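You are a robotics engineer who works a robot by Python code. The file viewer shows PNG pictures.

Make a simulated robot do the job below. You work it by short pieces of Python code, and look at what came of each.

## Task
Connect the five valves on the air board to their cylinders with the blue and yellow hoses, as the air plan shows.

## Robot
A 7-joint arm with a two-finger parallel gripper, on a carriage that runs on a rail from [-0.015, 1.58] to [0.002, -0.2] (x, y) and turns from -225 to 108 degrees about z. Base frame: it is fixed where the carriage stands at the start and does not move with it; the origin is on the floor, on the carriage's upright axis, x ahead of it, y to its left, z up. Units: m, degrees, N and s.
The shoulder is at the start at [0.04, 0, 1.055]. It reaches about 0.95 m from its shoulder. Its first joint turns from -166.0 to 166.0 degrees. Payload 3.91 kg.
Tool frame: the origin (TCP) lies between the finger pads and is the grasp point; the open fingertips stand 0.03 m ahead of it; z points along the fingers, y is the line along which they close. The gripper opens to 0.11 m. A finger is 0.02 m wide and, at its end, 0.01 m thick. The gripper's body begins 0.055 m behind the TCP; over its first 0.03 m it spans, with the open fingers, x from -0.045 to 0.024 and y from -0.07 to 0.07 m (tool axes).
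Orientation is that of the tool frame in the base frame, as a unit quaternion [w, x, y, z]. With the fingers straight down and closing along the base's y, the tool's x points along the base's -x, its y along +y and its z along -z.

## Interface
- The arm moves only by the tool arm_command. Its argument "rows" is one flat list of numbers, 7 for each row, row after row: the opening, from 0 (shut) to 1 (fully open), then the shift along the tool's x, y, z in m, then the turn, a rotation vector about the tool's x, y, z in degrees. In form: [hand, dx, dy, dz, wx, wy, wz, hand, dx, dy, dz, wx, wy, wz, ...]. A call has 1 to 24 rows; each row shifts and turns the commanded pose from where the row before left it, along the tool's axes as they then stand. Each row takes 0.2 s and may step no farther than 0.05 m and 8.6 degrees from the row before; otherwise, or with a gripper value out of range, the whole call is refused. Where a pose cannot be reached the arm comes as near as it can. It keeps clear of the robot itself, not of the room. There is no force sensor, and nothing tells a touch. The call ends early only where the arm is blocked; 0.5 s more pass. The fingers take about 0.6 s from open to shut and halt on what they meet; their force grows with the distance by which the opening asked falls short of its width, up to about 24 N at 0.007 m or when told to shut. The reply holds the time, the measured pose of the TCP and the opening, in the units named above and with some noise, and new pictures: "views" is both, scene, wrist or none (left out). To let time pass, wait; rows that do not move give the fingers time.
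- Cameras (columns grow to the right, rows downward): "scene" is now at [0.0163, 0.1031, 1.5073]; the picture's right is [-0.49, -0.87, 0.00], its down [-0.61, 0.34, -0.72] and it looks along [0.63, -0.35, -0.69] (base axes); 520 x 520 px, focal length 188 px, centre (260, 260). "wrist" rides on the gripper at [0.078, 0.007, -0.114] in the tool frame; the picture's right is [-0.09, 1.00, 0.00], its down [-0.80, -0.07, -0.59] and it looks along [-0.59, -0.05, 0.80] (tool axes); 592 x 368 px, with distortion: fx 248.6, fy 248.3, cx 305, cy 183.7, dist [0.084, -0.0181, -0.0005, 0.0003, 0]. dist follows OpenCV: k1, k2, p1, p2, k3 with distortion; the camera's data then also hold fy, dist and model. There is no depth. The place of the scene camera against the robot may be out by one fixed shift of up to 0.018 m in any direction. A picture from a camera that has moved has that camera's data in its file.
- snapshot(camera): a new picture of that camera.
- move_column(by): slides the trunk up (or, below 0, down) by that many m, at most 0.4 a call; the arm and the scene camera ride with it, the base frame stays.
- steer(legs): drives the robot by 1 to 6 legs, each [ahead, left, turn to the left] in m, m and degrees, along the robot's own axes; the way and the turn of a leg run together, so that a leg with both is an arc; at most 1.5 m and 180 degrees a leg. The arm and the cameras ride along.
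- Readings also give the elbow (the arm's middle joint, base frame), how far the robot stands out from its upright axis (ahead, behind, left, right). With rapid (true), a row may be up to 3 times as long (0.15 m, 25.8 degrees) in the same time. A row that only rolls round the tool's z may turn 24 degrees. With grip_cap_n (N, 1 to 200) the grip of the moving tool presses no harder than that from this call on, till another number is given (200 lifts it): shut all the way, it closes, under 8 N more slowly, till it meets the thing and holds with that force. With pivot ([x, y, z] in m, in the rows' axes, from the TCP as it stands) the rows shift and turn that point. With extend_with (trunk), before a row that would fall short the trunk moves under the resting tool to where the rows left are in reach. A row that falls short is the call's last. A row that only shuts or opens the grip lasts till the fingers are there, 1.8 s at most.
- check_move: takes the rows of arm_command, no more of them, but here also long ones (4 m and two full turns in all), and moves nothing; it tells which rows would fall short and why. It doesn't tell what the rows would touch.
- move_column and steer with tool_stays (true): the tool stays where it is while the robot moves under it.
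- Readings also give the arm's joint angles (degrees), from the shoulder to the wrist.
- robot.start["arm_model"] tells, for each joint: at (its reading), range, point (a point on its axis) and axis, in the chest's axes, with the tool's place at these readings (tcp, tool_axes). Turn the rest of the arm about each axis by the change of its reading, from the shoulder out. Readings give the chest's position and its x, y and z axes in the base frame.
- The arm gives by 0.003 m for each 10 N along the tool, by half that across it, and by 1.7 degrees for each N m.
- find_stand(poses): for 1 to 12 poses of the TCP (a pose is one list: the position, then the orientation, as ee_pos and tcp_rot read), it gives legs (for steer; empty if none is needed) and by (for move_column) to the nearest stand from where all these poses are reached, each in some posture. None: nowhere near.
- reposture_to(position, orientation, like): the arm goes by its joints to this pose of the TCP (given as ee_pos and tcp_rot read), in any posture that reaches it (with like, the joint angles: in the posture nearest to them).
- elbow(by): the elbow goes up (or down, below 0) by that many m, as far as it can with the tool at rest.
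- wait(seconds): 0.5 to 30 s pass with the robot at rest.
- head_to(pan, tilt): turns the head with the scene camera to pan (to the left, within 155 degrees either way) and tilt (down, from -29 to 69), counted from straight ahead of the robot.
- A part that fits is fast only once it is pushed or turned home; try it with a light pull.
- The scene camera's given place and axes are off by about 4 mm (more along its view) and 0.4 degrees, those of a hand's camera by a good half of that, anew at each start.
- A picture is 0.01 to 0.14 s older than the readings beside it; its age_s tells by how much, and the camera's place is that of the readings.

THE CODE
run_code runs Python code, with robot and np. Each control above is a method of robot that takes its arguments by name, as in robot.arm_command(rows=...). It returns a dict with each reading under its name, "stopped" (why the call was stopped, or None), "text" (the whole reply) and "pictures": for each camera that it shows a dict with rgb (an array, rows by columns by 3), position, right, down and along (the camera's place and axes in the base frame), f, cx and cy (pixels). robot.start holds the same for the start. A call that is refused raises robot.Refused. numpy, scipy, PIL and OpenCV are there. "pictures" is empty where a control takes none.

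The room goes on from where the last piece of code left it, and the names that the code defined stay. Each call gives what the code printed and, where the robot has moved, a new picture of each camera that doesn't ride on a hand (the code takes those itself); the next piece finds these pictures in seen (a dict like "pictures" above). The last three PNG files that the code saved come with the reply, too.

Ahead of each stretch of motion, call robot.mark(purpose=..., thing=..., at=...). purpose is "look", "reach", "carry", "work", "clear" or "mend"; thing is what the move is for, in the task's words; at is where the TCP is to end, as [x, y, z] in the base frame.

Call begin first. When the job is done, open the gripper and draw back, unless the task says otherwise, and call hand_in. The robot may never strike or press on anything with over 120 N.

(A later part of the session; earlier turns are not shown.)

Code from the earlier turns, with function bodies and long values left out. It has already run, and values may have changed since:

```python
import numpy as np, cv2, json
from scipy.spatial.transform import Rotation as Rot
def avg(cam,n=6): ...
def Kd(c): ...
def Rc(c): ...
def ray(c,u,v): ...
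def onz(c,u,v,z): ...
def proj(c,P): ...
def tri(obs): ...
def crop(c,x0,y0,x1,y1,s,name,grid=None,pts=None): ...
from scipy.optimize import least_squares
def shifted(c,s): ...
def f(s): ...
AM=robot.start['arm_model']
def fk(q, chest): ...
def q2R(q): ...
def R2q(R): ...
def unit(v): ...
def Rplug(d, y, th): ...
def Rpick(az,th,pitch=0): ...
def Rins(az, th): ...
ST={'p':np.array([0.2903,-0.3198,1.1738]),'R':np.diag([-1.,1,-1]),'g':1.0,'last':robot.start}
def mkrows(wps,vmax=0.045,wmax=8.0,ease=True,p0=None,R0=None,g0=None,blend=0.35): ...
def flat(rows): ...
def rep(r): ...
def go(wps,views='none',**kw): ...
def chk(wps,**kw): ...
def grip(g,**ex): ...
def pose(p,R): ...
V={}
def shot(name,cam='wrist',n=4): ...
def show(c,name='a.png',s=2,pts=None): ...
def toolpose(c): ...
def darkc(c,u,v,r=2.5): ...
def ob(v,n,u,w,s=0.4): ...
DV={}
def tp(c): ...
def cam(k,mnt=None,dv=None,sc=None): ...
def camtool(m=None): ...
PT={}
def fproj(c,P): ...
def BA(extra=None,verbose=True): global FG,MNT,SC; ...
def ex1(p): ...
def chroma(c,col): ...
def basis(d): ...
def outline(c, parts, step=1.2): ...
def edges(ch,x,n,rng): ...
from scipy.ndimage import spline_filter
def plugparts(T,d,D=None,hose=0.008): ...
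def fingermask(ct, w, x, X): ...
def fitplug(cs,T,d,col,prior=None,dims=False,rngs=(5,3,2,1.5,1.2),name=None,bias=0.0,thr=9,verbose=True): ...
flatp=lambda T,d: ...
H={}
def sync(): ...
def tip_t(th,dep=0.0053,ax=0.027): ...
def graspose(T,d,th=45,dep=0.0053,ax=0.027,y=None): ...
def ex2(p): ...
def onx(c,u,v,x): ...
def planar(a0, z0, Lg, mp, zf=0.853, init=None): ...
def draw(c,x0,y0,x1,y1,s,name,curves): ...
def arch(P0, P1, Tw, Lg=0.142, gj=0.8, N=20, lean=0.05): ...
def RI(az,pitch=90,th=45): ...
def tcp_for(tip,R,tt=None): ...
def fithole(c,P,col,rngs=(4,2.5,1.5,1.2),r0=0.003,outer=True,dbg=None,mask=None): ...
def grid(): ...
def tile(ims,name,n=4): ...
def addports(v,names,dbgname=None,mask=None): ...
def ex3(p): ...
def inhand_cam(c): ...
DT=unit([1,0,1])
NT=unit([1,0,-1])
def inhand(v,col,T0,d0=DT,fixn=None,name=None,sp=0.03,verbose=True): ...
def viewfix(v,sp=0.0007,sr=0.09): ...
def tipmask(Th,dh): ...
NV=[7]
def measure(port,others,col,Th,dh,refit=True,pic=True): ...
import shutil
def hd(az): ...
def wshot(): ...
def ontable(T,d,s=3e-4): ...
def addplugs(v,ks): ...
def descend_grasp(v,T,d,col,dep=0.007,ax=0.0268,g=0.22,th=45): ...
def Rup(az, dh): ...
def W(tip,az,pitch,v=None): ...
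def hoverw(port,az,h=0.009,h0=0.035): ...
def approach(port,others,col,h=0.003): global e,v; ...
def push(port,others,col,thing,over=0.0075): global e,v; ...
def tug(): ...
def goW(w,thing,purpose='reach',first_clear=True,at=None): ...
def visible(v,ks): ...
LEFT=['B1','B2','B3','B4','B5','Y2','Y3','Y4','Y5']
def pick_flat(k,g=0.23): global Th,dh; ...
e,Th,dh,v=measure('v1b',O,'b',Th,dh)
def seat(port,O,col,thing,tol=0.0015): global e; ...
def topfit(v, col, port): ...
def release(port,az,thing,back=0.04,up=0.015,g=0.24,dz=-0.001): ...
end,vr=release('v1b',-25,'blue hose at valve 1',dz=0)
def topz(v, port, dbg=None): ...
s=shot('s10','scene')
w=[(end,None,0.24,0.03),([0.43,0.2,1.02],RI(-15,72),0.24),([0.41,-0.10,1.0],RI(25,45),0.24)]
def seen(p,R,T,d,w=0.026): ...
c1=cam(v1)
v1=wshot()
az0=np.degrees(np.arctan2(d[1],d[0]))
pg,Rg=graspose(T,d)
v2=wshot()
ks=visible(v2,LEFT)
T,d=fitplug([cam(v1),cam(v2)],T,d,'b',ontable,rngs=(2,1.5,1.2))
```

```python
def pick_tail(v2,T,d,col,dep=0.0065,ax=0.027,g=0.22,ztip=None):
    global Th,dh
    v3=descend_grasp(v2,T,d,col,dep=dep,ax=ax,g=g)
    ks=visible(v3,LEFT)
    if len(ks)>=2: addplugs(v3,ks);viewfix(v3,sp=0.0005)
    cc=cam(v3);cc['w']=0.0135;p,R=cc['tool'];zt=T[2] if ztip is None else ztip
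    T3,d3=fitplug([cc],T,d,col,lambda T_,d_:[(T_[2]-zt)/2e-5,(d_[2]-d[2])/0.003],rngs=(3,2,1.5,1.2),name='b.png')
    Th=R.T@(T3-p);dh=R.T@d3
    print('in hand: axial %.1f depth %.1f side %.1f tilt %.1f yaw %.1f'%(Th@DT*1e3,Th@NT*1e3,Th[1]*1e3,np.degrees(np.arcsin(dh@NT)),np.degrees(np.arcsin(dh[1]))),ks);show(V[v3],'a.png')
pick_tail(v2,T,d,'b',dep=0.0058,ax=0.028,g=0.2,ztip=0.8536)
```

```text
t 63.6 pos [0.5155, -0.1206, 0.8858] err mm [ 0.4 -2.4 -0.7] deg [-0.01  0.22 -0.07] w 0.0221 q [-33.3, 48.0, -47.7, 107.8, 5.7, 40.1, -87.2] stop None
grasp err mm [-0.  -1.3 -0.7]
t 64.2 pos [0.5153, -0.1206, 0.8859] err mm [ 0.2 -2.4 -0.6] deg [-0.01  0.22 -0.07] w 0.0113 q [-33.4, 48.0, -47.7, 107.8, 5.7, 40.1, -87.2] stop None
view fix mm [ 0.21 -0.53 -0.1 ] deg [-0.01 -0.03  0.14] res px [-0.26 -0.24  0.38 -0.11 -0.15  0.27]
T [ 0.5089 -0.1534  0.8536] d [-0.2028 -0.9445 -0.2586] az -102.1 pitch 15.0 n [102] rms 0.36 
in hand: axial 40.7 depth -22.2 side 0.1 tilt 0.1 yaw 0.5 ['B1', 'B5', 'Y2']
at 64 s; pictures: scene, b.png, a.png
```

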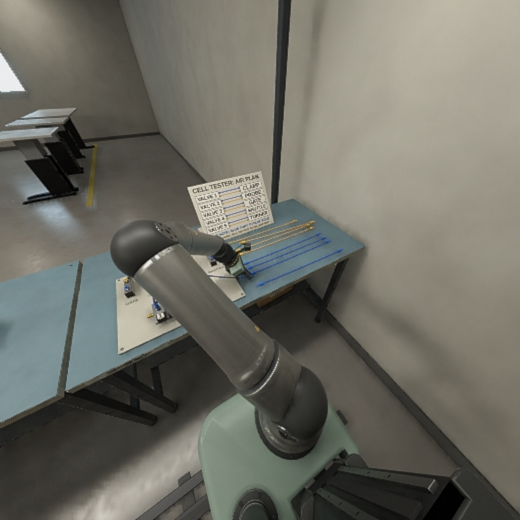

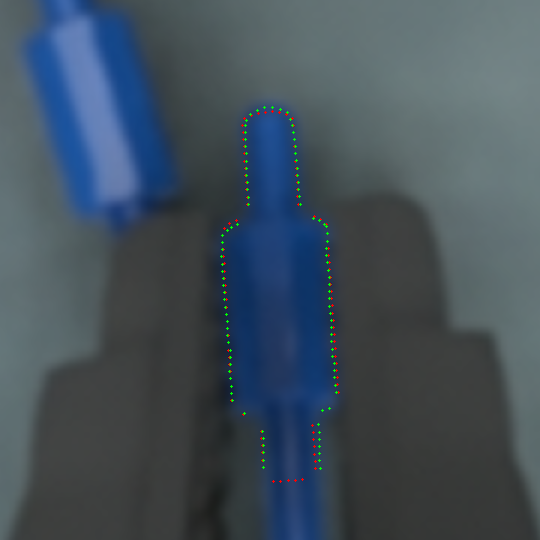

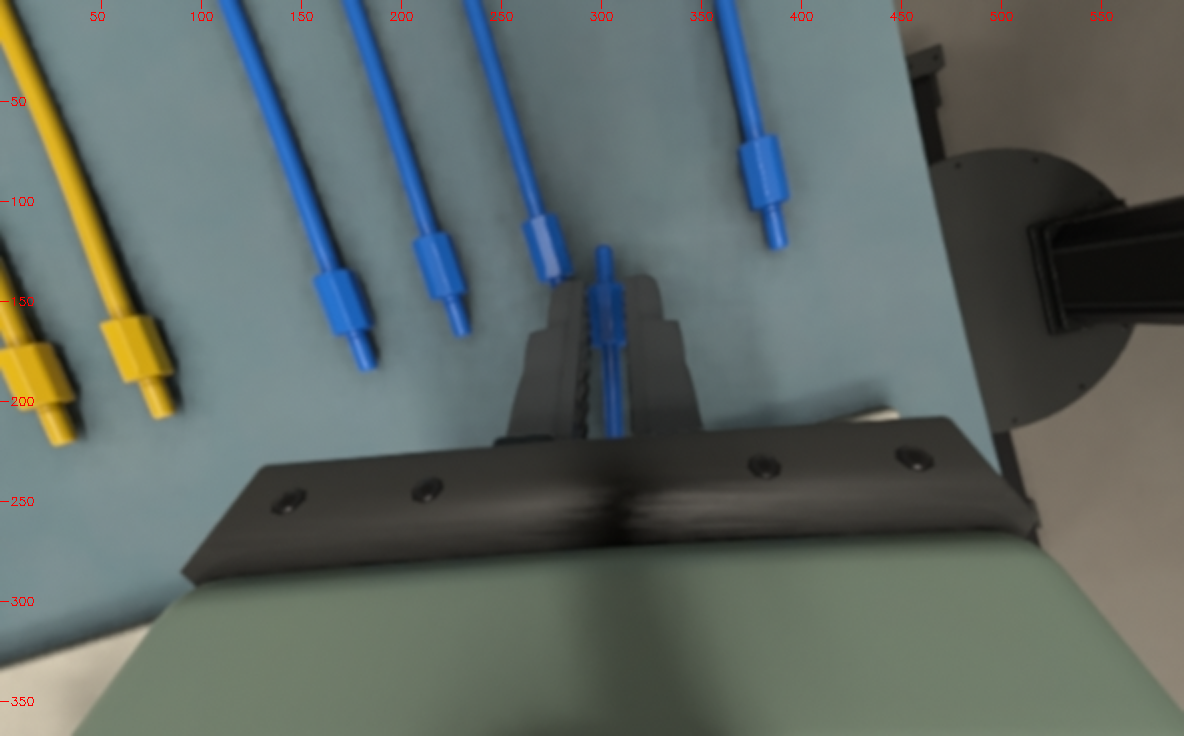

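```python
w=[W([0.512,-0.135,0.90],78,22,0.03),W([0.565,-0.03,0.97],80,52),W([0.65,0.15,0.975],85,82)]+hoverw('Cb',85)
chk(w);goW(w,'blue hose to the CLAMP blue port','carry')
O=['Gb','Gy','v2y','v3y']
NV[0]+=1;v='w%d'%NV[0];c=shot(v);show(c,'b.png',2,fproj(cam(v),np.array([PT[k] for k in O+['Cb','Tb','Ty']])));print(fproj(cam(v),np.array([PT[k] for k in O+['Cb','Tb','Ty']])))
```

```text
14 every row is in reach
t 67.4 pos [0.668, 0.2202, 0.9549] err mm [ 0.7 -2.1  2. ] deg [-0.2  -0.14 -0.01] w 0.0112 q [-13.5, 48.1, -10.4, 78.6, 62.6, 61.3, -114.3] stop None
[[316.4986 147.2966]
 [273.7871 151.6342]
 [590.826   35.3405]
 [728.8045 -71.1672]
 [302.6777 110.9814]
 [259.619   -2.8515]
 [134.6325  17.9308]]
at 68 s; pictures: scene, b.png
```

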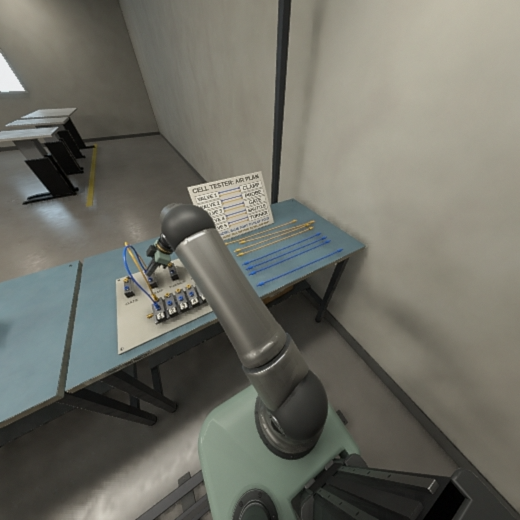

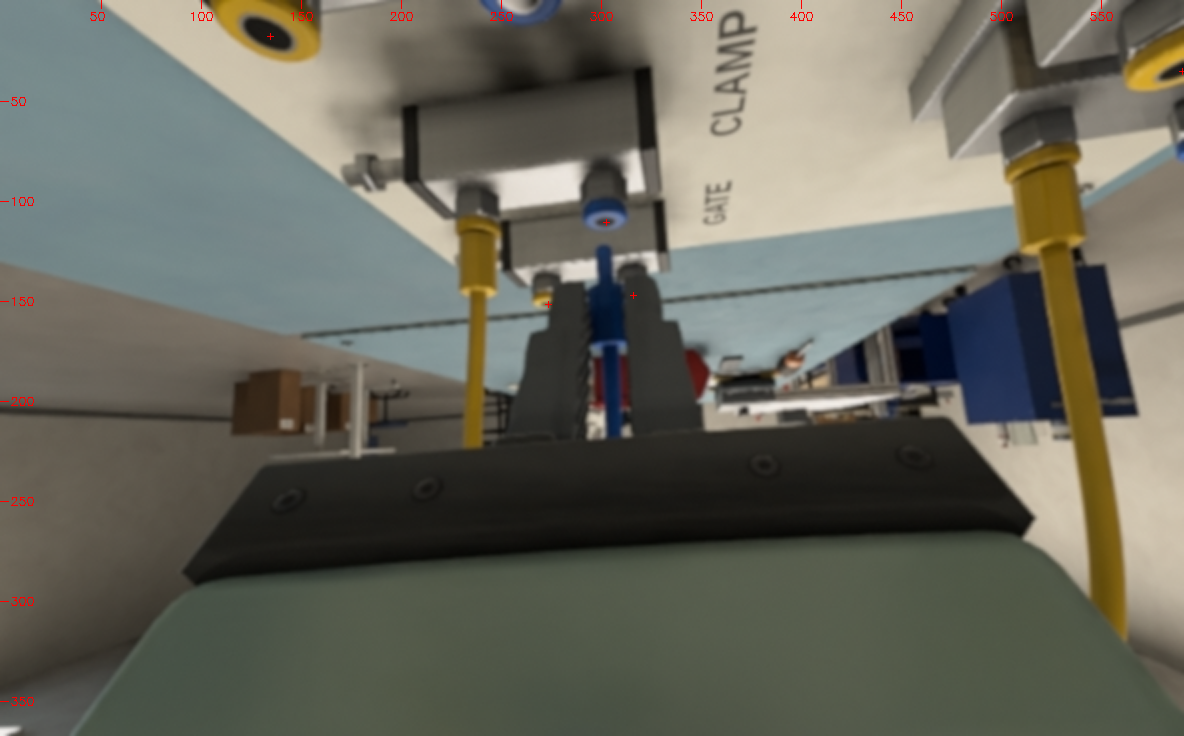

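```python
DONE=['Cy','v1y','v1b']
ALLP=[a+b for a in['S','P','T','C','G','v1','v2','v3','v4','v5'] for b in'yb']
def vis_ports(v,w=0.0135):
    c=cam(v);p,R=c['tool'];ct=camtool();free=[];seated=[];o=c['position']
    for n in ALLP:
        P=PT[n];t=unit((P-o)*[1,1,0]);s=np.cross([0,0,1.],t);top=0.021 if n in DONE else 0.002
        X=np.array([P+s*a+[0,0,b] for a in(-.0095,0,.0095) for b in(-.006,0,top)]);Xt=(X-p)@R
        if ((X-o)@c['along']).min()<0.04 or np.linalg.norm(P-o)>0.33: continue
        x=fproj(ct,Xt)
        if x[:,0].min()<4 or x[:,0].max()>588 or x[:,1].min()<3 or fingermask(ct,w,x,Xt).any(): continue
        if np.any((abs(x[:,0]-304)<11)&(x[:,1]>120)): continue
        occ=False
        for m in ALLP:
            if m==n: continue
            q=PT[m]-o;a=q@t;D=(P-o)@t
            if 0.02<a<D-0.005:
                lat=abs(q@s);zr=o[2]+(P[2]-0.005-o[2])*a/D
                if lat<(0.0085+0.008*a/D) and (m in DONE or zr<PT[m][2]+0.002): occ=True
        if not occ: (seated if n in DONE else free).append(n)
    return free,seated
def seatedobs(v,n):
    c=cam(v);P=PT[n].copy();ch=spline_filter(chroma(c,n[-1]));t=unit((P-c['position'])*[1,1,0]);s=np.cross([0,0,1.],t);sh=0
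    for rng in(4,2.5,1.5):
        hs=np.linspace(0.004,0.017,10);L=[]
        for sg in(-1,1):
            X=P+s*(sh+sg*0.0062)+np.outer(hs,[0,0,1]);x=fproj(c,X);dx=fproj(c,X+s*sg*0.001)-x;m=np.linalg.norm(dx,axis=1);off,st=edges(ch,x,dx/m[:,None],rng);L.append((np.median(off/m)*1e-3*sg,np.median(st)))
        sh+=(L[0][0]+L[1][0])/2
    wid=0.0124+L[1][0]-L[0][0];ok=abs(wid-0.0122)<0.0016 and min(L[0][1],L[1][1])>5
    X=P+[0,0,0.0105];x=fproj(c,X+s*sh)[0];tv=unit(fproj(c,X+[0,0,.002])[0]-fproj(c,X)[0])
    return (X,x,np.array([tv[1],-tv[0]])) if ok else None
def fixview(v,port=None,mask=None,w=0.0135,sp=0.0007,sr=0.09,quiet=False):
    free,seated=vis_ports(v,w);ob2=[]
    for it in range(2):
        c=cam(v);ob1=[];ob2=[]
        for n in free+([port] if port and port not in free else []):
            try: uh,uo,bo,Q=fithole(c,PT[n],n[-1],mask=mask,rngs=(4,2.5,1.5,1.2) if it==0 else(2,1.5,1.2))
            except Exception: continue
            ob1.append((n,PT[n],uo,np.array([0.25,0.45])*(1.5 if bo<-0.75 else 1)))
        for n in seated:
            q=seatedobs(v,n)
            if q: ob2.append((n,)+q)
        def f(z):
            cc=cam(v,dv=z);return np.concatenate([(fproj(cc,o[1])[0]-o[2])/o[3] for o in ob1]+[[(fproj(cc,o[1])[0]-o[2])@o[3]/0.4] for o in ob2]+[z[:3]/sp,z[3:]/np.radians(sr)])
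        so=least_squares(f,DV.get(v,np.zeros(6)),x_scale=1e-3,loss='soft_l1',f_scale=1.5);DV[v]=so.x
    c=cam(v)
    if not quiet: print(v,'fix mm',np.round(so.x[:3]*1e3,1),' '.join('%s(%.1f,%.1f)'%(o[0],*(fproj(c,o[1])[0]-o[2])) for o in ob1),' '.join('%s[%.1f]'%(o[0],(fproj(c,o[1])[0]-o[2])@o[3]) for o in ob2))
    return free,seated
def measure(port,others,col,Th,dh,refit=True,pic=True,v=None,useport=True):
    v=v or wshot();c=V[v]
    fixview(v,port if useport else None,tipmask(Th,dh))
    if refit: Th,dh=inhand(v,col,Th,dh,fixn=Th@NT,sp=0.003)
    p,R=cam(v)['tool'];e=p+R@Th-PT[port];print(v,'tip-port mm',np.round(e*1e3,2),'dir',np.round(R@dh,3),'port in tool (ax,depth,side)',np.round((R.T@-e)@np.array([DT,NT,[0,1,0]]).T*1e3,2))
    if pic: crop(c,245,70,365,190,5,'a.png',None,fproj(cam(v),np.array([PT[port],p+R@Th])))
    return e,Th,dh,v
e,Th,dh,v=measure('Cb',None,'b',Th,dh,v=v)
print(topz(v,'Cy'),topz(v,'v1y'))
im=np.clip((V[v]['rgb']/255.)**0.7*255,0,255).astype(np.uint8);crop(im,485,50,565,145,9,'b.png');crop(im,205,85,275,165,10,'c.png')
```

```text
w38 fix mm [-0.3  0.4  0.3] Cb(-0.1,0.1) Cy[0.2] v1y[0.0]
w38 tip axial 40.73 depth -22.23 side -0.08 mm; tilt 0.1 yaw 0.2
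w38 tip-port mm [ 1.17 -2.21 11.12] dir [ 0.008 -0.004 -1.   ] port in tool (ax,depth,side) [11.1  -2.12  1.48]
20.04048903766467 19.744665656692003
at 68 s; pictures: a.png, b.png, c.png
```

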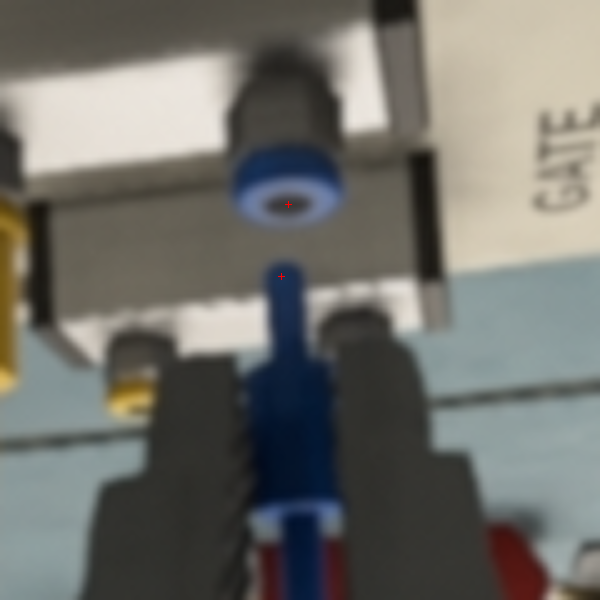

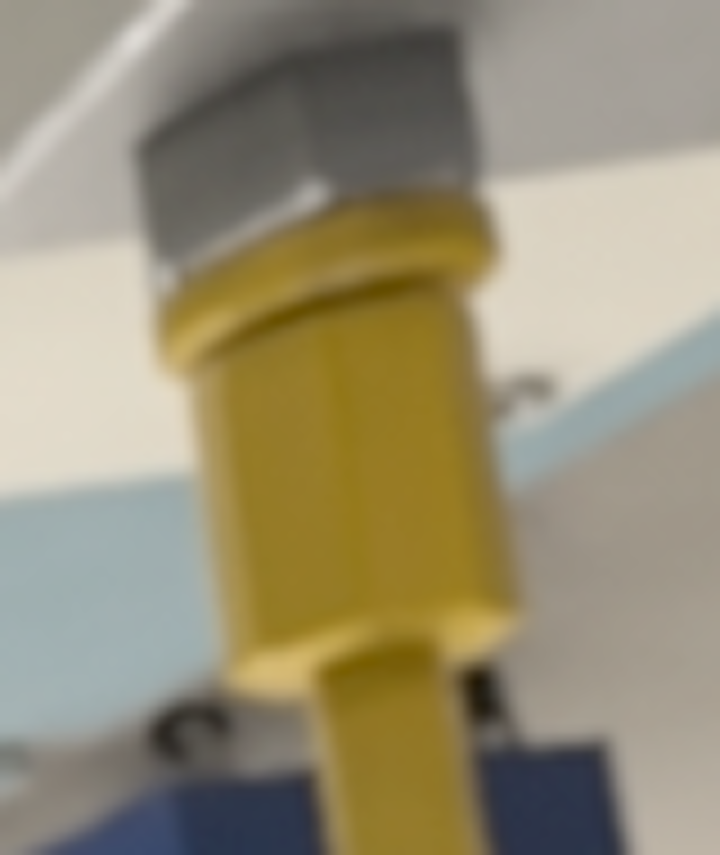

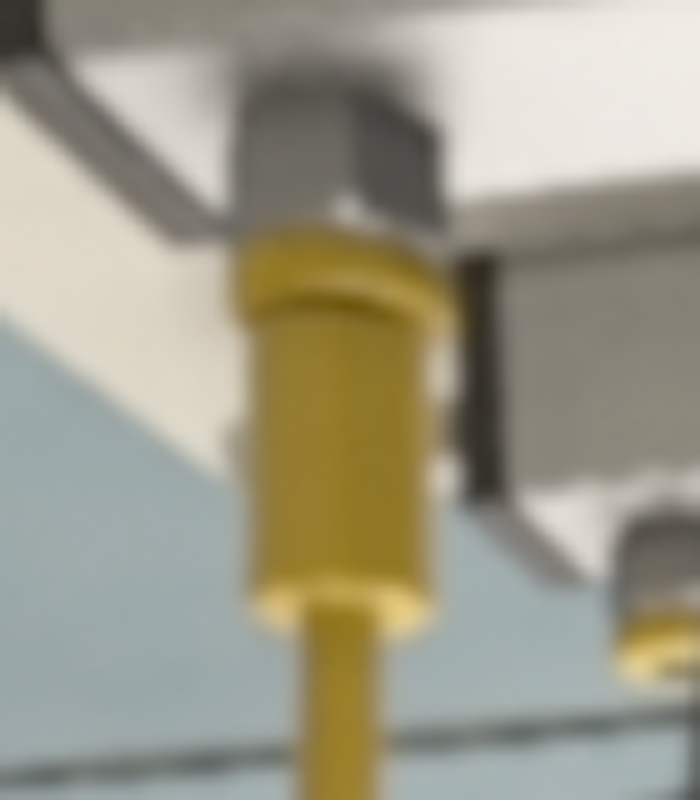

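```python
def seat(port,col,thing,tol=0.0015):
    global e,v,vr
    go([(ST['p']-e+[0,0,0.003],None,0,0.006)]);e,_,_,v=measure(port,None,col,Th,dh,refit=False);shutil.copy('a.png','b.png')
    if np.linalg.norm(e[:2])>tol:
        go([(ST['p']-e*[.8,.8,1]+[0,0,0.002],None,0,0.006)]);e,_,_,v=measure(port,None,col,Th,dh,refit=False);shutil.copy('a.png','b.png')
        assert np.linalg.norm(e[:2])<tol
    pn=ST['p']-e*[.7,.7,1]-[0,0,0.0123];z0=ST['last']['ee_pos'][2];ez=e[2];ST['pn']=pn
    robot.mark(purpose='work',thing=thing,at=list(map(float,np.array(ST['last']['ee_pos'])-e-[0,0,0.0123])))
    r=go([(pn+[0,0,0.0123+ez*0.4],None,0,0.004),(pn-[0,0,0.0075],None,0,0.006)])
    dr=(z0-r['ee_pos'][2]-ez)*1e3
    e,_,_,v=measure(port,None,col,Th,dh,refit=False,useport=False);print('depth by reading %.1f, top %.1f'%(dr,topz(v,port)))
    assert dr>10.5 and e[2]<-0.0108,'not home'
    e1=e.copy();r=go([(pn+[0,0,0.0016],None,0,0.008)])
    e,_,_,v=measure(port,None,col,Th,dh,refit=False,useport=False);print('after pull: moved %.1f mm, top %.1f'%((e[2]-e1[2])*1e3,topz(v,port)))
    assert e[2]-e1[2]<0.0012,'slid'
    DONE.append(port)
def letgo(port,az,thing,**kw):
    end,vr=release(port,az,thing,**kw);fixview(vr,w=0.026);print('top after release %.1f'%topz(vr,port));return end
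seat('Cb','b','blue hose into the CLAMP blue port')
end=letgo('Cb',85,'blue hose at CLAMP')
```

```text
t 68.5 pos [0.6672, 0.2231, 0.9458] err mm [ 1.  -1.4  1. ] deg [-0.2  -0.14 -0.01] w 0.0112 q [-13.6, 48.7, -10.0, 79.0, 62.9, 60.5, -115.0] stop None
w39 fix mm [0.4 0.4 1.2] Ty(-0.1,0.2) Cb(0.1,-0.1) Cy[0.4] v1y[-0.1]
w39 tip-port mm [-0.05  0.66  2.65] dir [ 0.008 -0.005 -1.   ] port in tool (ax,depth,side) [ 2.65  0.64 -0.08]
t 69.7 pos [0.6669, 0.2224, 0.9309] err mm [ 0.7 -1.7  8.6] deg [0.79 0.01 0.16] w 0.0109 q [-12.6, 50.4, -8.9, 78.8, 63.9, 60.1, -116.7] stop None
w40 fix mm [ 0.7 -0.2  1. ] Ty(-0.0,-0.1) Tb(0.0,0.2) v1y[-0.0]
w40 tip-port mm [  0.42  -0.19 -11.81] dir [ 0.005  0.012 -1.   ] port in tool (ax,depth,side) [-11.81  -0.32   0.34]
depth by reading 12.2, top 20.7
t 70.3 pos [0.6669, 0.2229, 0.9312] err mm [ 0.7 -1.2 -0.2] deg [ 0.    0.24 -0.11] w 0.0109 q [-12.9, 50.0, -9.1, 79.0, 63.2, 59.8, -116.0] stop None
w41 fix mm [ 1.  -0.   0.9] Ty(0.0,-0.0) Tb(-0.1,0.1) v1y[0.1]
w41 tip-port mm [  0.33  -0.27 -11.82] dir [ 0.002 -0.001 -1.   ] port in tool (ax,depth,side) [-11.82  -0.25   0.29]
after pull: moved -0.0 mm, top 20.9
t 70.9 pos [0.6662, 0.2254, 0.9309] err mm [0.  1.3 0.5] deg [-0.11  0.23  0.15] w 0.0263 q [-13.1, 50.0, -9.2, 78.9, 63.1, 59.7, -115.8] stop None
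w42 fix mm [ 0.6 -0.3  1.3] Ty(-0.0,-0.1) Tb(0.0,0.2) v1y[0.0]
top after release 20.8
at 71 s; pictures: scene, b.png, a.png, c.png
```

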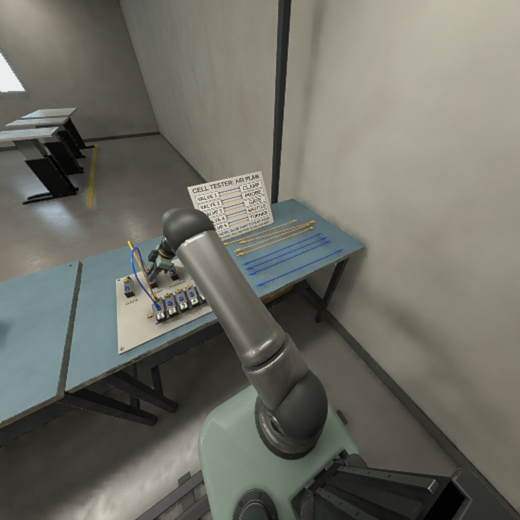

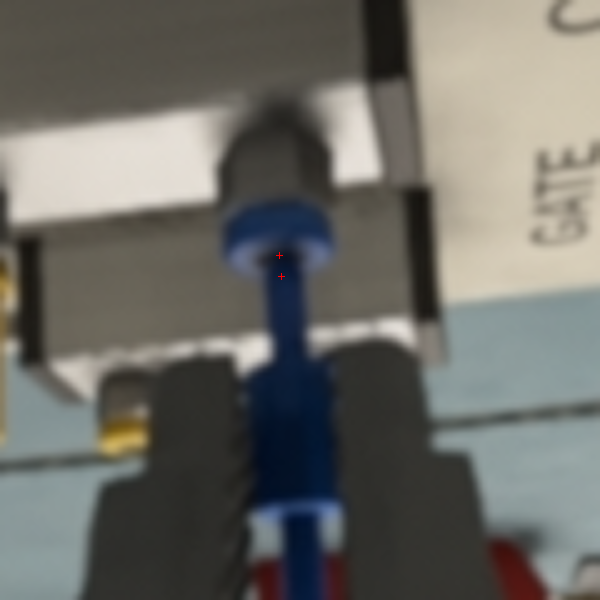

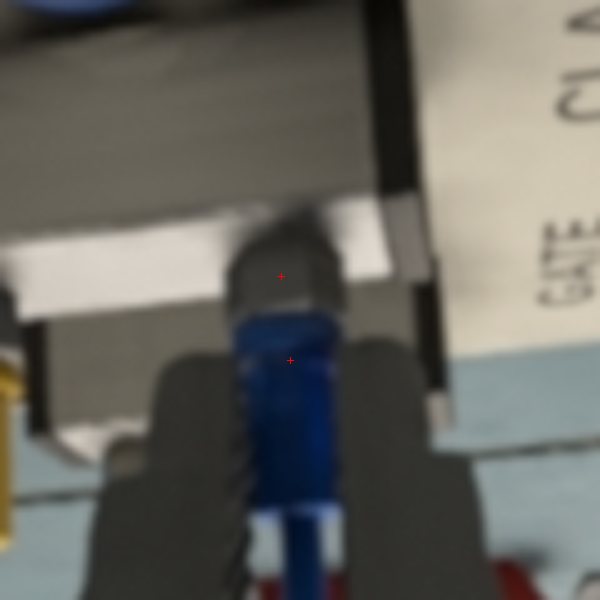

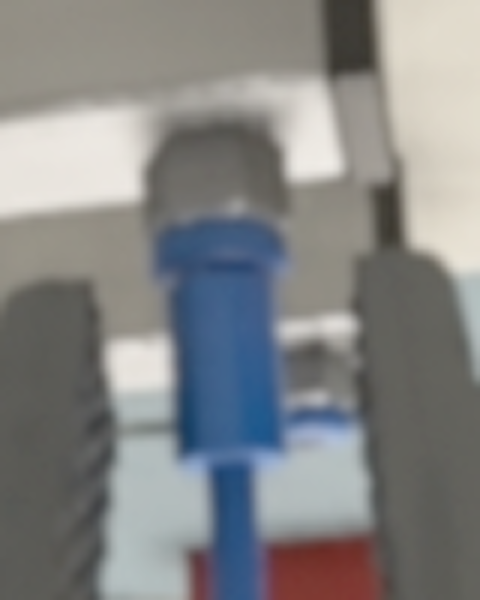

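```python
print([round(topz('w42',k),2) for k in('Cb','Cy','v1y')])
im=np.clip((V['w42']['rgb']/255.)**0.7*255,0,255).astype(np.uint8);crop(im,215,115,340,190,9,'a.png')
for k,mis in[('Y2',0),('Y3',0),('Y3',10),('Y4',15),('Y4',20),('Y4',25),('Y5',20),('Y5',25),('Y5',30)]:
    T,d=H[k];d2=Rot.from_rotvec([0,0,-np.radians(mis)]).apply(d);pg,Rg=graspose(T-d*0.027+d2*0.027,d2,dep=0.0058);wr=pg-Rg[:,2]*0.205
    print(k,mis,'wrist',wr,'dist from y=0: %.3f, y=-0.1: %.3f, y=-0.2: %.3f'%tuple(np.linalg.norm(wr-[0.04+0.002*(-y/0.2),y,1.054]) for y in(0,-.1,-.2)),robot.find_stand(poses=[pose(pg,Rg)])['text'].replace('\n',' '))
print(np.linalg.norm(np.array(AM['point'][3])-AM['point'][1])+np.linalg.norm(np.array(AM['point'][5])-AM['point'][3]))
```

```text
[np.float64(20.77), np.float64(20.54), np.float64(20.44)]
Y2 0 wrist [ 0.6687 -0.3273  1.0238] dist from y=0: 0.709, y=-0.1: 0.668, y=-0.2: 0.640 legs: [[0.0019, -0.2041, 0.0]] by: 0.0
Y3 0 wrist [ 0.7057 -0.3284  1.0238] dist from y=0: 0.743, y=-0.1: 0.703, y=-0.2: 0.677 legs: [[0.0019, -0.2041, 0.0]] by: 0.0
Y3 10 wrist [ 0.678  -0.3263  1.0238] dist from y=0: 0.717, y=-0.1: 0.677, y=-0.2: 0.649 legs: [[0.0019, -0.2041, 0.0]] by: 0.0
Y4 15 wrist [ 0.7008 -0.3703  1.0238] dist from y=0: 0.758, y=-0.1: 0.714, y=-0.2: 0.681 legs: [[0.0019, -0.2041, 0.0]] by: 0.0
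Y4 20 wrist [ 0.6878 -0.3654  1.0238] dist from y=0: 0.744, y=-0.1: 0.700, y=-0.2: 0.667 legs: [[0.0019, -0.2041, 0.0]] by: 0.0
Y4 25 wrist [ 0.6753 -0.3593  1.0238] dist from y=0: 0.731, y=-0.1: 0.686, y=-0.2: 0.654 legs: [[0.0019, -0.2041, 0.0]] by: 0.0
Y5 20 wrist [ 0.7266 -0.278   1.0237] dist from y=0: 0.741, y=-0.1: 0.709, y=-0.2: 0.690 legs: [[0.0019, -0.2041, 0.0]] by: 0.0
Y5 25 wrist [ 0.7138 -0.2726  1.0237] dist from y=0: 0.727, y=-0.1: 0.695, y=-0.2: 0.676 legs: [[0.0019, -0.2041, 0.0]] by: 0.0
Y5 30 wrist [ 0.7015 -0.2662  1.0237] dist from y=0: 0.714, y=-0.1: 0.682, y=-0.2: 0.663 legs: [[0.0019, -0.2041, 0.0]] by: 0.0
0.7438456701940639
at 71 s; pictures: scene, a.png
```

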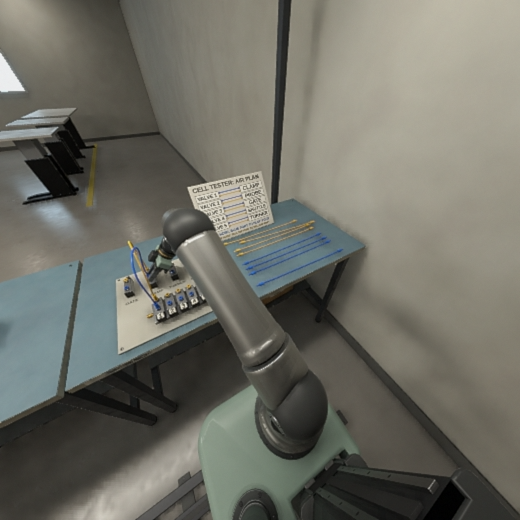

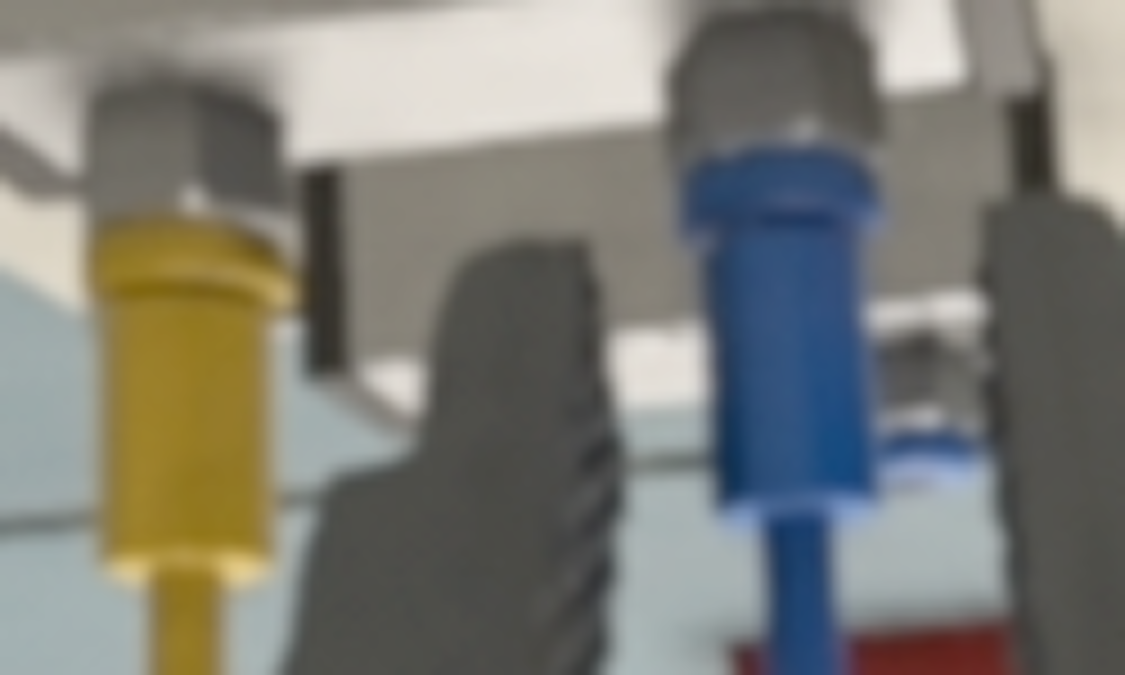

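```python
go([(end,None,0.24,0.03),([0.655,0.10,1.01],RI(45,55),0.24)])
def slide(left,**kw):
    r0=ST['last'];r=robot.steer(legs=[[-0.0095*left,left,0]],**kw);print(r['text'])
    c0=np.array(r0['chest position']);A0=np.array(r0['chest axes']).T;c1=np.array(r['chest position']);A1=np.array(r['chest axes']).T
    dp=np.array(r['ee_pos'])-np.array(r0['ee_pos']);dR=A1@A0.T;u,s,vt=np.linalg.svd(dR);dR=u@vt
    ST['p']=c1+dR@(ST['p']-c0);ST['R']=dR@ST['R'];ST['last']=r;rep(r);return r
pg,Rg=graspose(*H['Y3'],dep=0.0058,ax=0.0268)
robot.mark(purpose='reach',thing='yellow hose, first end',at=list(map(float,pg)))
r=slide(-0.2)
v=wshot();show(V[v],'a.png',2,fproj(cam(v),np.array([PT[k] for k in('Sb','Sy','scrB')]+[H[k][0] for k in LEFT])))
chk([([0.69,-0.15,0.99],RI(-45,30),0.24),(pg+[0,0,0.028],Rg,0.24),(pg,Rg,0.24)])
```

```text
t 73.3 pos [0.6552, 0.0982, 1.0116] err mm [ 0.2 -1.8  1.6] deg [ 0.06  0.34 -0.03] w 0.0263 q [-30.8, 41.7, -38.5, 79.9, 36.1, 62.4, -59.7] stop None
time_s: 75.0
ee_pos: [0.658, -0.1014, 1.01]
tcp_rot: [0.08, -0.38, 0.921, 0.034]
width: 0.0263
joint angles: [-30.8, 41.8, -38.5, 79.9, 36.1, 62.4, -59.8]
elbow: [0.2884, -0.0759, 1.3186]
trunk travel left (down, up): [-0.5, 0.09]
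robot x, y, heading: [0.0019, -0.1991, 0.1]
stands out: [0.705, 0.209, 1.988, 0.215]
chest position: [0.0011, -0.1977, 1.0548]
chest axes: [[1.0, -0.0034, 0.0], [0.0034, 1.0, 0.0001], [0.0, -0.0001, 1.0]]
head pan, tilt: [-29.2, 43.9]
t 75.0 pos [0.658, -0.1014, 1.01] err mm [ 0.5 -0.7  1.1] deg [0.04 0.09 0.05] w 0.0263 q [-30.8, 41.8, -38.5, 79.9, 36.1, 62.4, -59.8] stop None
20 every row is in reach
at 75 s; pictures: scene, a.png
```

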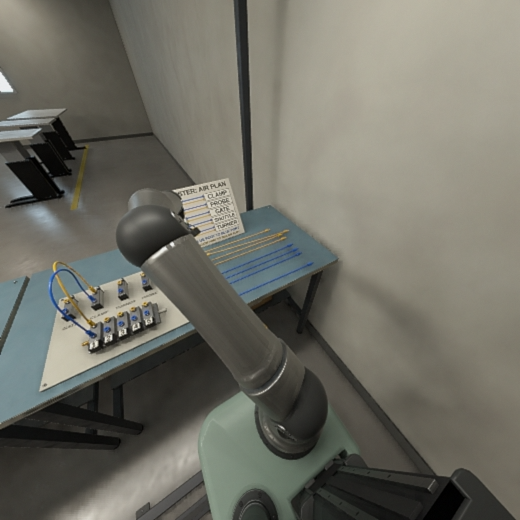

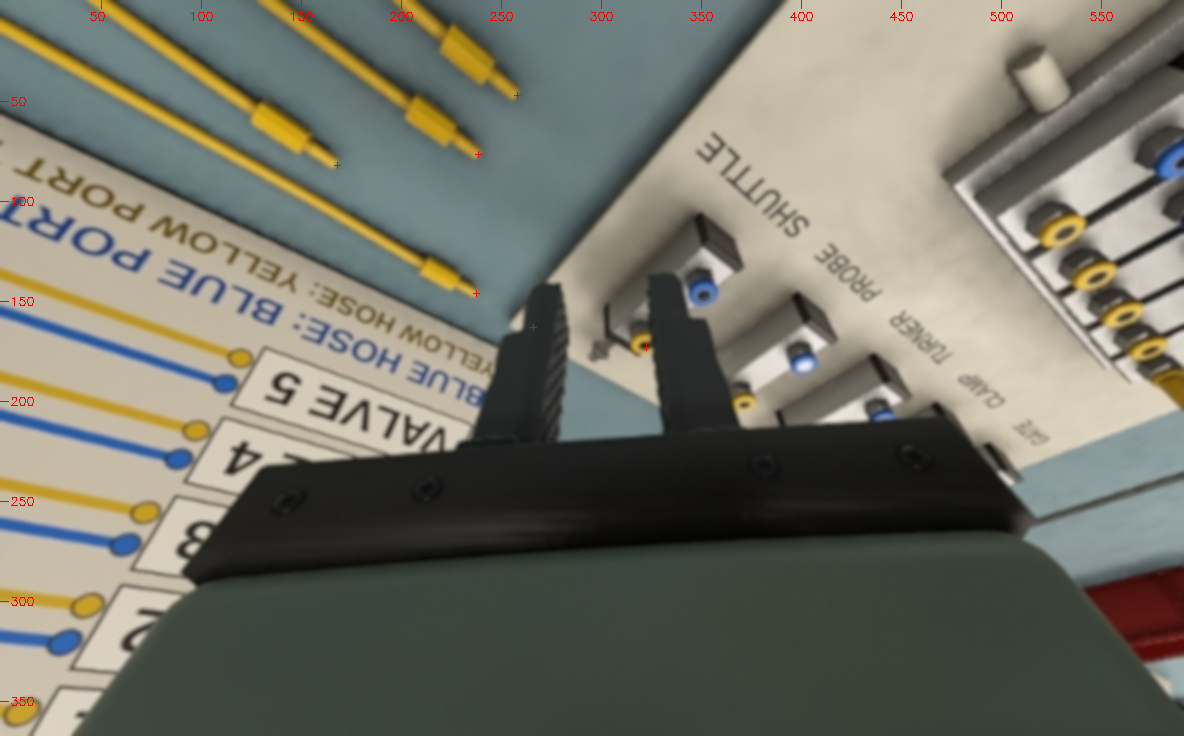

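```python
go([([0.685,-0.15,0.985],RI(-45,28),0.24),(pg+[0,0,0.028],Rg,0.24)])
pick_flat('Y3')
```

```text
t 79.5 pos [0.7036, -0.1827, 0.9105] err mm [-0.3  0.6  3.7] deg [ 0.15  0.04 -0.17] w 0.0263 q [-6.3, 65.8, -37.2, 60.8, 75.4, 91.0, 51.0] stop None
view fix mm [-0.23  0.01 -0.02] deg [0.   0.01 0.09] res px [-0.11  0.17  0.02  0.31  0.15 -0.49 -0.09 -0.07]
T [ 0.7031 -0.1422  0.8567] d [-0.0064  1.      0.    ] az 90.4 pitch -0.0 n [81] rms 0.27 
t 80.5 pos [0.7045, -0.1831, 0.8795] err mm [ 0.3 -0.3  2.3] deg [0.08 0.18 0.06] w 0.0263 q [-5.7, 68.3, -35.9, 60.3, 75.9, 89.0, 49.9] stop None
grasp err mm [ 1.1 -0.1  0.7]
t 81.1 pos [0.7046, -0.1831, 0.8795] err mm [ 0.4 -0.3  2.3] deg [0.08 0.18 0.06] w 0.0111 q [-5.7, 68.3, -35.9, 60.3, 75.9, 89.0, 49.9] stop None
view fix mm [0.24 0.1  0.15] deg [ 0.   -0.01  0.02] res px [ 0.06  0.22 -0.05  0.23 -0.03 -0.89  0.05  0.05]
T [ 0.704  -0.1421  0.8567] d [0.0007 1.     0.0002] az 90.0 pitch -0.0 n [104] rms 0.47 
in hand: axial 41.8 depth -22.4 side -0.0 tilt 0.0 yaw 0.4 ['B3', 'B4', 'B5', 'Y5']
at 81 s; pictures: scene, b.png, a.png
```

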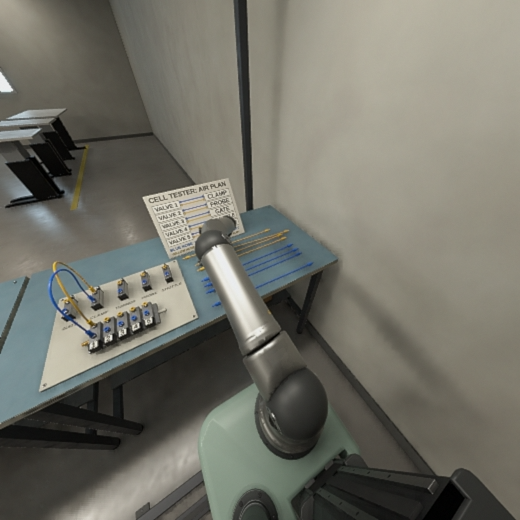

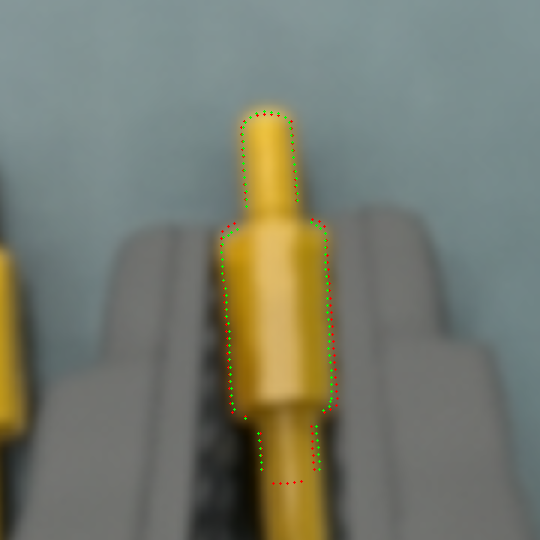

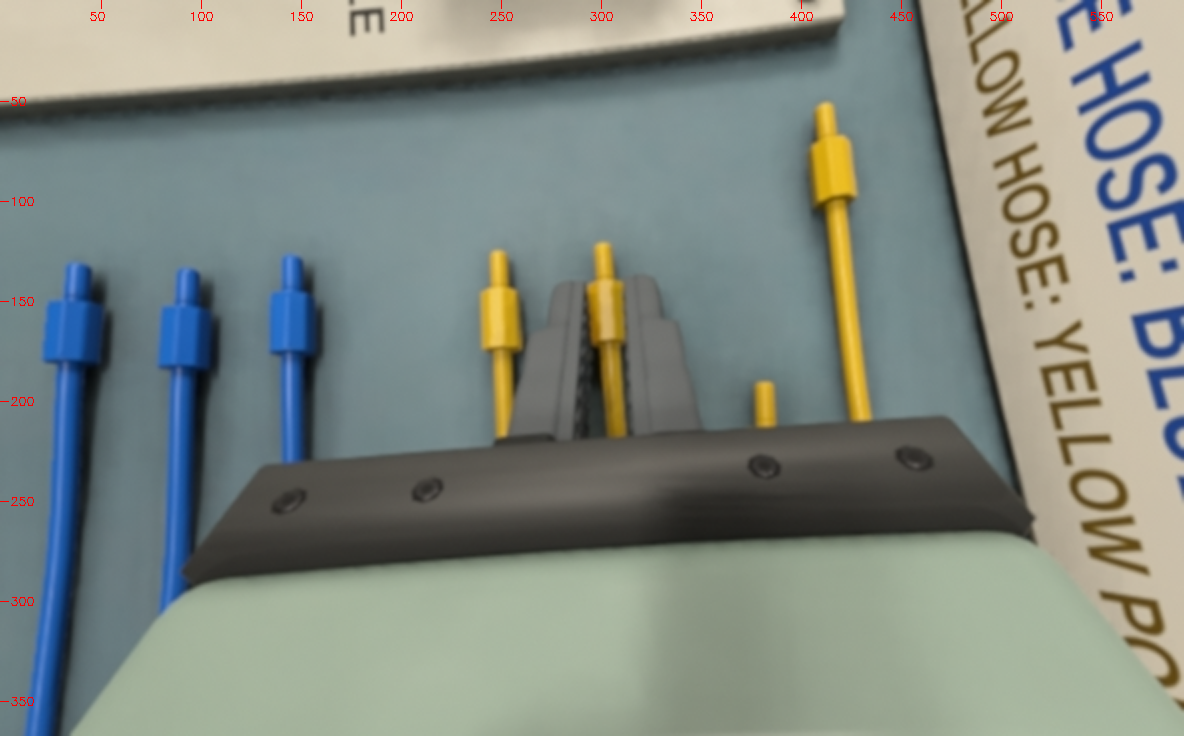

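```python
A0={}
def archpts(a,b,lean=0):
    P0=PT[a]+[0,0,0.02];P1=PT[b]+[0,0,0.02];sp=round(float(np.linalg.norm((P1-P0)[:2])),2)
    if sp not in A0: A0[sp]=arch([0,0,0],[sp,0,0],0)
    Q=A0[sp];t=Q[:,0]/sp;e=unit((P1-P0)*[1,1,0]);n=np.cross([0,0,1.],e)
    X=P0+np.outer(t,P1-P0)+np.outer(Q[:,2],[0,0,1])+np.outer(Q[:,2]*lean,n);X=np.r_[[PT[a]],X,[PT[b]]]
    s=np.linspace(0,len(X)-1,70);return np.array([np.interp(s,np.arange(len(X)),X[:,i]) for i in range(3)]).T
OBS={'1y':archpts('v1y','Cy',0.02),'1b':archpts('v1b','Cb',-0.06)}
FIX=np.array([PT[n]+[0,0,-0.004] for n in ALLP])
def handdist(p,R,X,w=0.012):
    x=(X-p)@R
    def box(lo,hi):
        return np.linalg.norm(np.maximum(np.maximum(np.array(lo)-x,x-np.array(hi)),0),axis=1)-np.clip(np.minimum(x-np.array(lo),np.array(hi)-x).min(1),0,None)
    D={'tip':box([-.01,-w/2-.011,.008],[.01,w/2+.011,.03]),'finger':box([-.012,-w/2-.02,-.055],[.012,w/2+.02,.008]),'body':box([-.045,-.07,-.085],[.024,.07,-.055]),'back':box([-.06,-.06,-.125],[.03,.06,-.085]),
       'cam':box([.06,-.014,-.15],[.105,.028,-.105]),'bracket':box([.03,-.012,-.165],[.08,.02,-.13]),
       'wrist':np.hypot(np.clip(np.hypot(x[:,0],x[:,1])-.047,0,None),np.clip(abs(x[:,2]+.185)-.075,0,None))}
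    k=min(D,key=lambda k:D[k].min());return D[k].min(),k
def clear(w,skip=(),gw=0.012,fix=True):
    rows,pp,RR=mkrows(w,vmax=0.012,wmax=3);out={}
    for n,X in list(OBS.items())+([('ports',np.array([PT[n]+[0,0,-0.004] for n in ALLP if n not in skip]))] if fix else []):
        if n in skip: continue
        ds=[handdist(p,R,X,gw) for p,R in zip(pp,RR)];i=int(np.argmin([d[0] for d in ds]));r=0.008 if n=='ports' else 0.003
        if ds[i][0]<0.05: out[n]='%.0fmm %s @%d/%d (end %.0f)'%((ds[i][0]-r)*1e3,ds[i][1],i,len(ds),(ds[-1][0]-r)*1e3)
    print(out)
for az in(5,12,20):
    w=[W([0.704,-0.138,0.89],-90,5,0.03),W([0.704,-0.07,0.955],-62,42),W([0.706,0.05,0.975],-10,75),W([0.712,0.13,0.96],az,90)]+hoverw('Ty',az,h0=0.03)
    clear(w+hoverw('Ty',az,-0.012)[1:],skip=('Ty',))
s=shot('s11','scene');draw(cam('s11'),30,240,150,360,8,'a.png',list(OBS.values()))
```

```text
{'1y': '30mm body @47/51 (end 38)', '1b': '10mm body @48/51 (end 12)', 'ports': '17mm cam @50/51 (end 17)'}
{'1y': '37mm body @49/53 (end 48)', '1b': '16mm body @50/53 (end 17)', 'ports': '18mm cam @52/53 (end 18)'}
{'1y': '47mm back @51/55 (end 58)', '1b': '22mm body @52/55 (end 25)', 'ports': '17mm cam @54/55 (end 17)'}
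at 81 s; pictures: a.png
```

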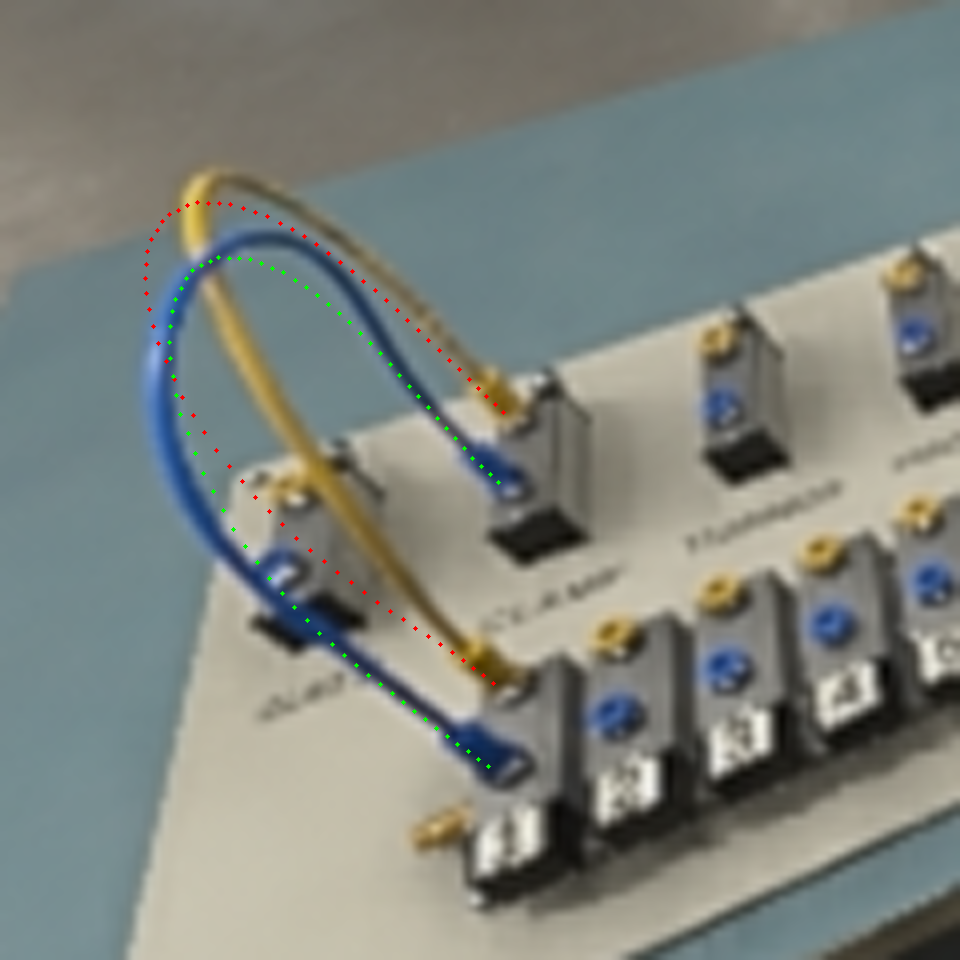

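```python
az=18
w=[W([0.704,-0.138,0.89],-90,5,0.03),W([0.704,-0.07,0.955],-58,42),W([0.706,0.05,0.975],-5,75),W([0.712,0.13,0.96],az,90)]+hoverw('Ty',az,h0=0.03)
chk(w);goW(w,'yellow hose to the TURNER yellow port','carry')
e,Th,dh,v=measure('Ty',None,'y',Th,dh);show(V[v],'b.png')
```

```text
22 every row is in reach
t 86.0 pos [0.6947, 0.15, 0.9572] err mm [-0.3 -0.1  3.1] deg [ 0.09  0.13 -0.19] w 0.0111 q [-49.2, 48.1, -28.9, 84.4, 46.5, 10.1, -23.8] stop None
w46 fix mm [ 0.4 -0.1 -0.1] Py(-0.1,-0.3) Pb(0.0,0.2) Ty(-0.1,-0.4) Tb(0.1,0.3) Gy(0.1,-0.2) Cy[0.4] Cb[-0.5]
w46 tip axial 41.05 depth -22.44 side 0.39 mm; tilt 0.2 yaw 0.8
w46 tip-port mm [-0.4  -0.78 12.56] dir [-0.006  0.008 -1.   ] port in tool (ax,depth,side) [12.56 -0.63  0.69]
at 86 s; pictures: scene, a.png, b.png
```

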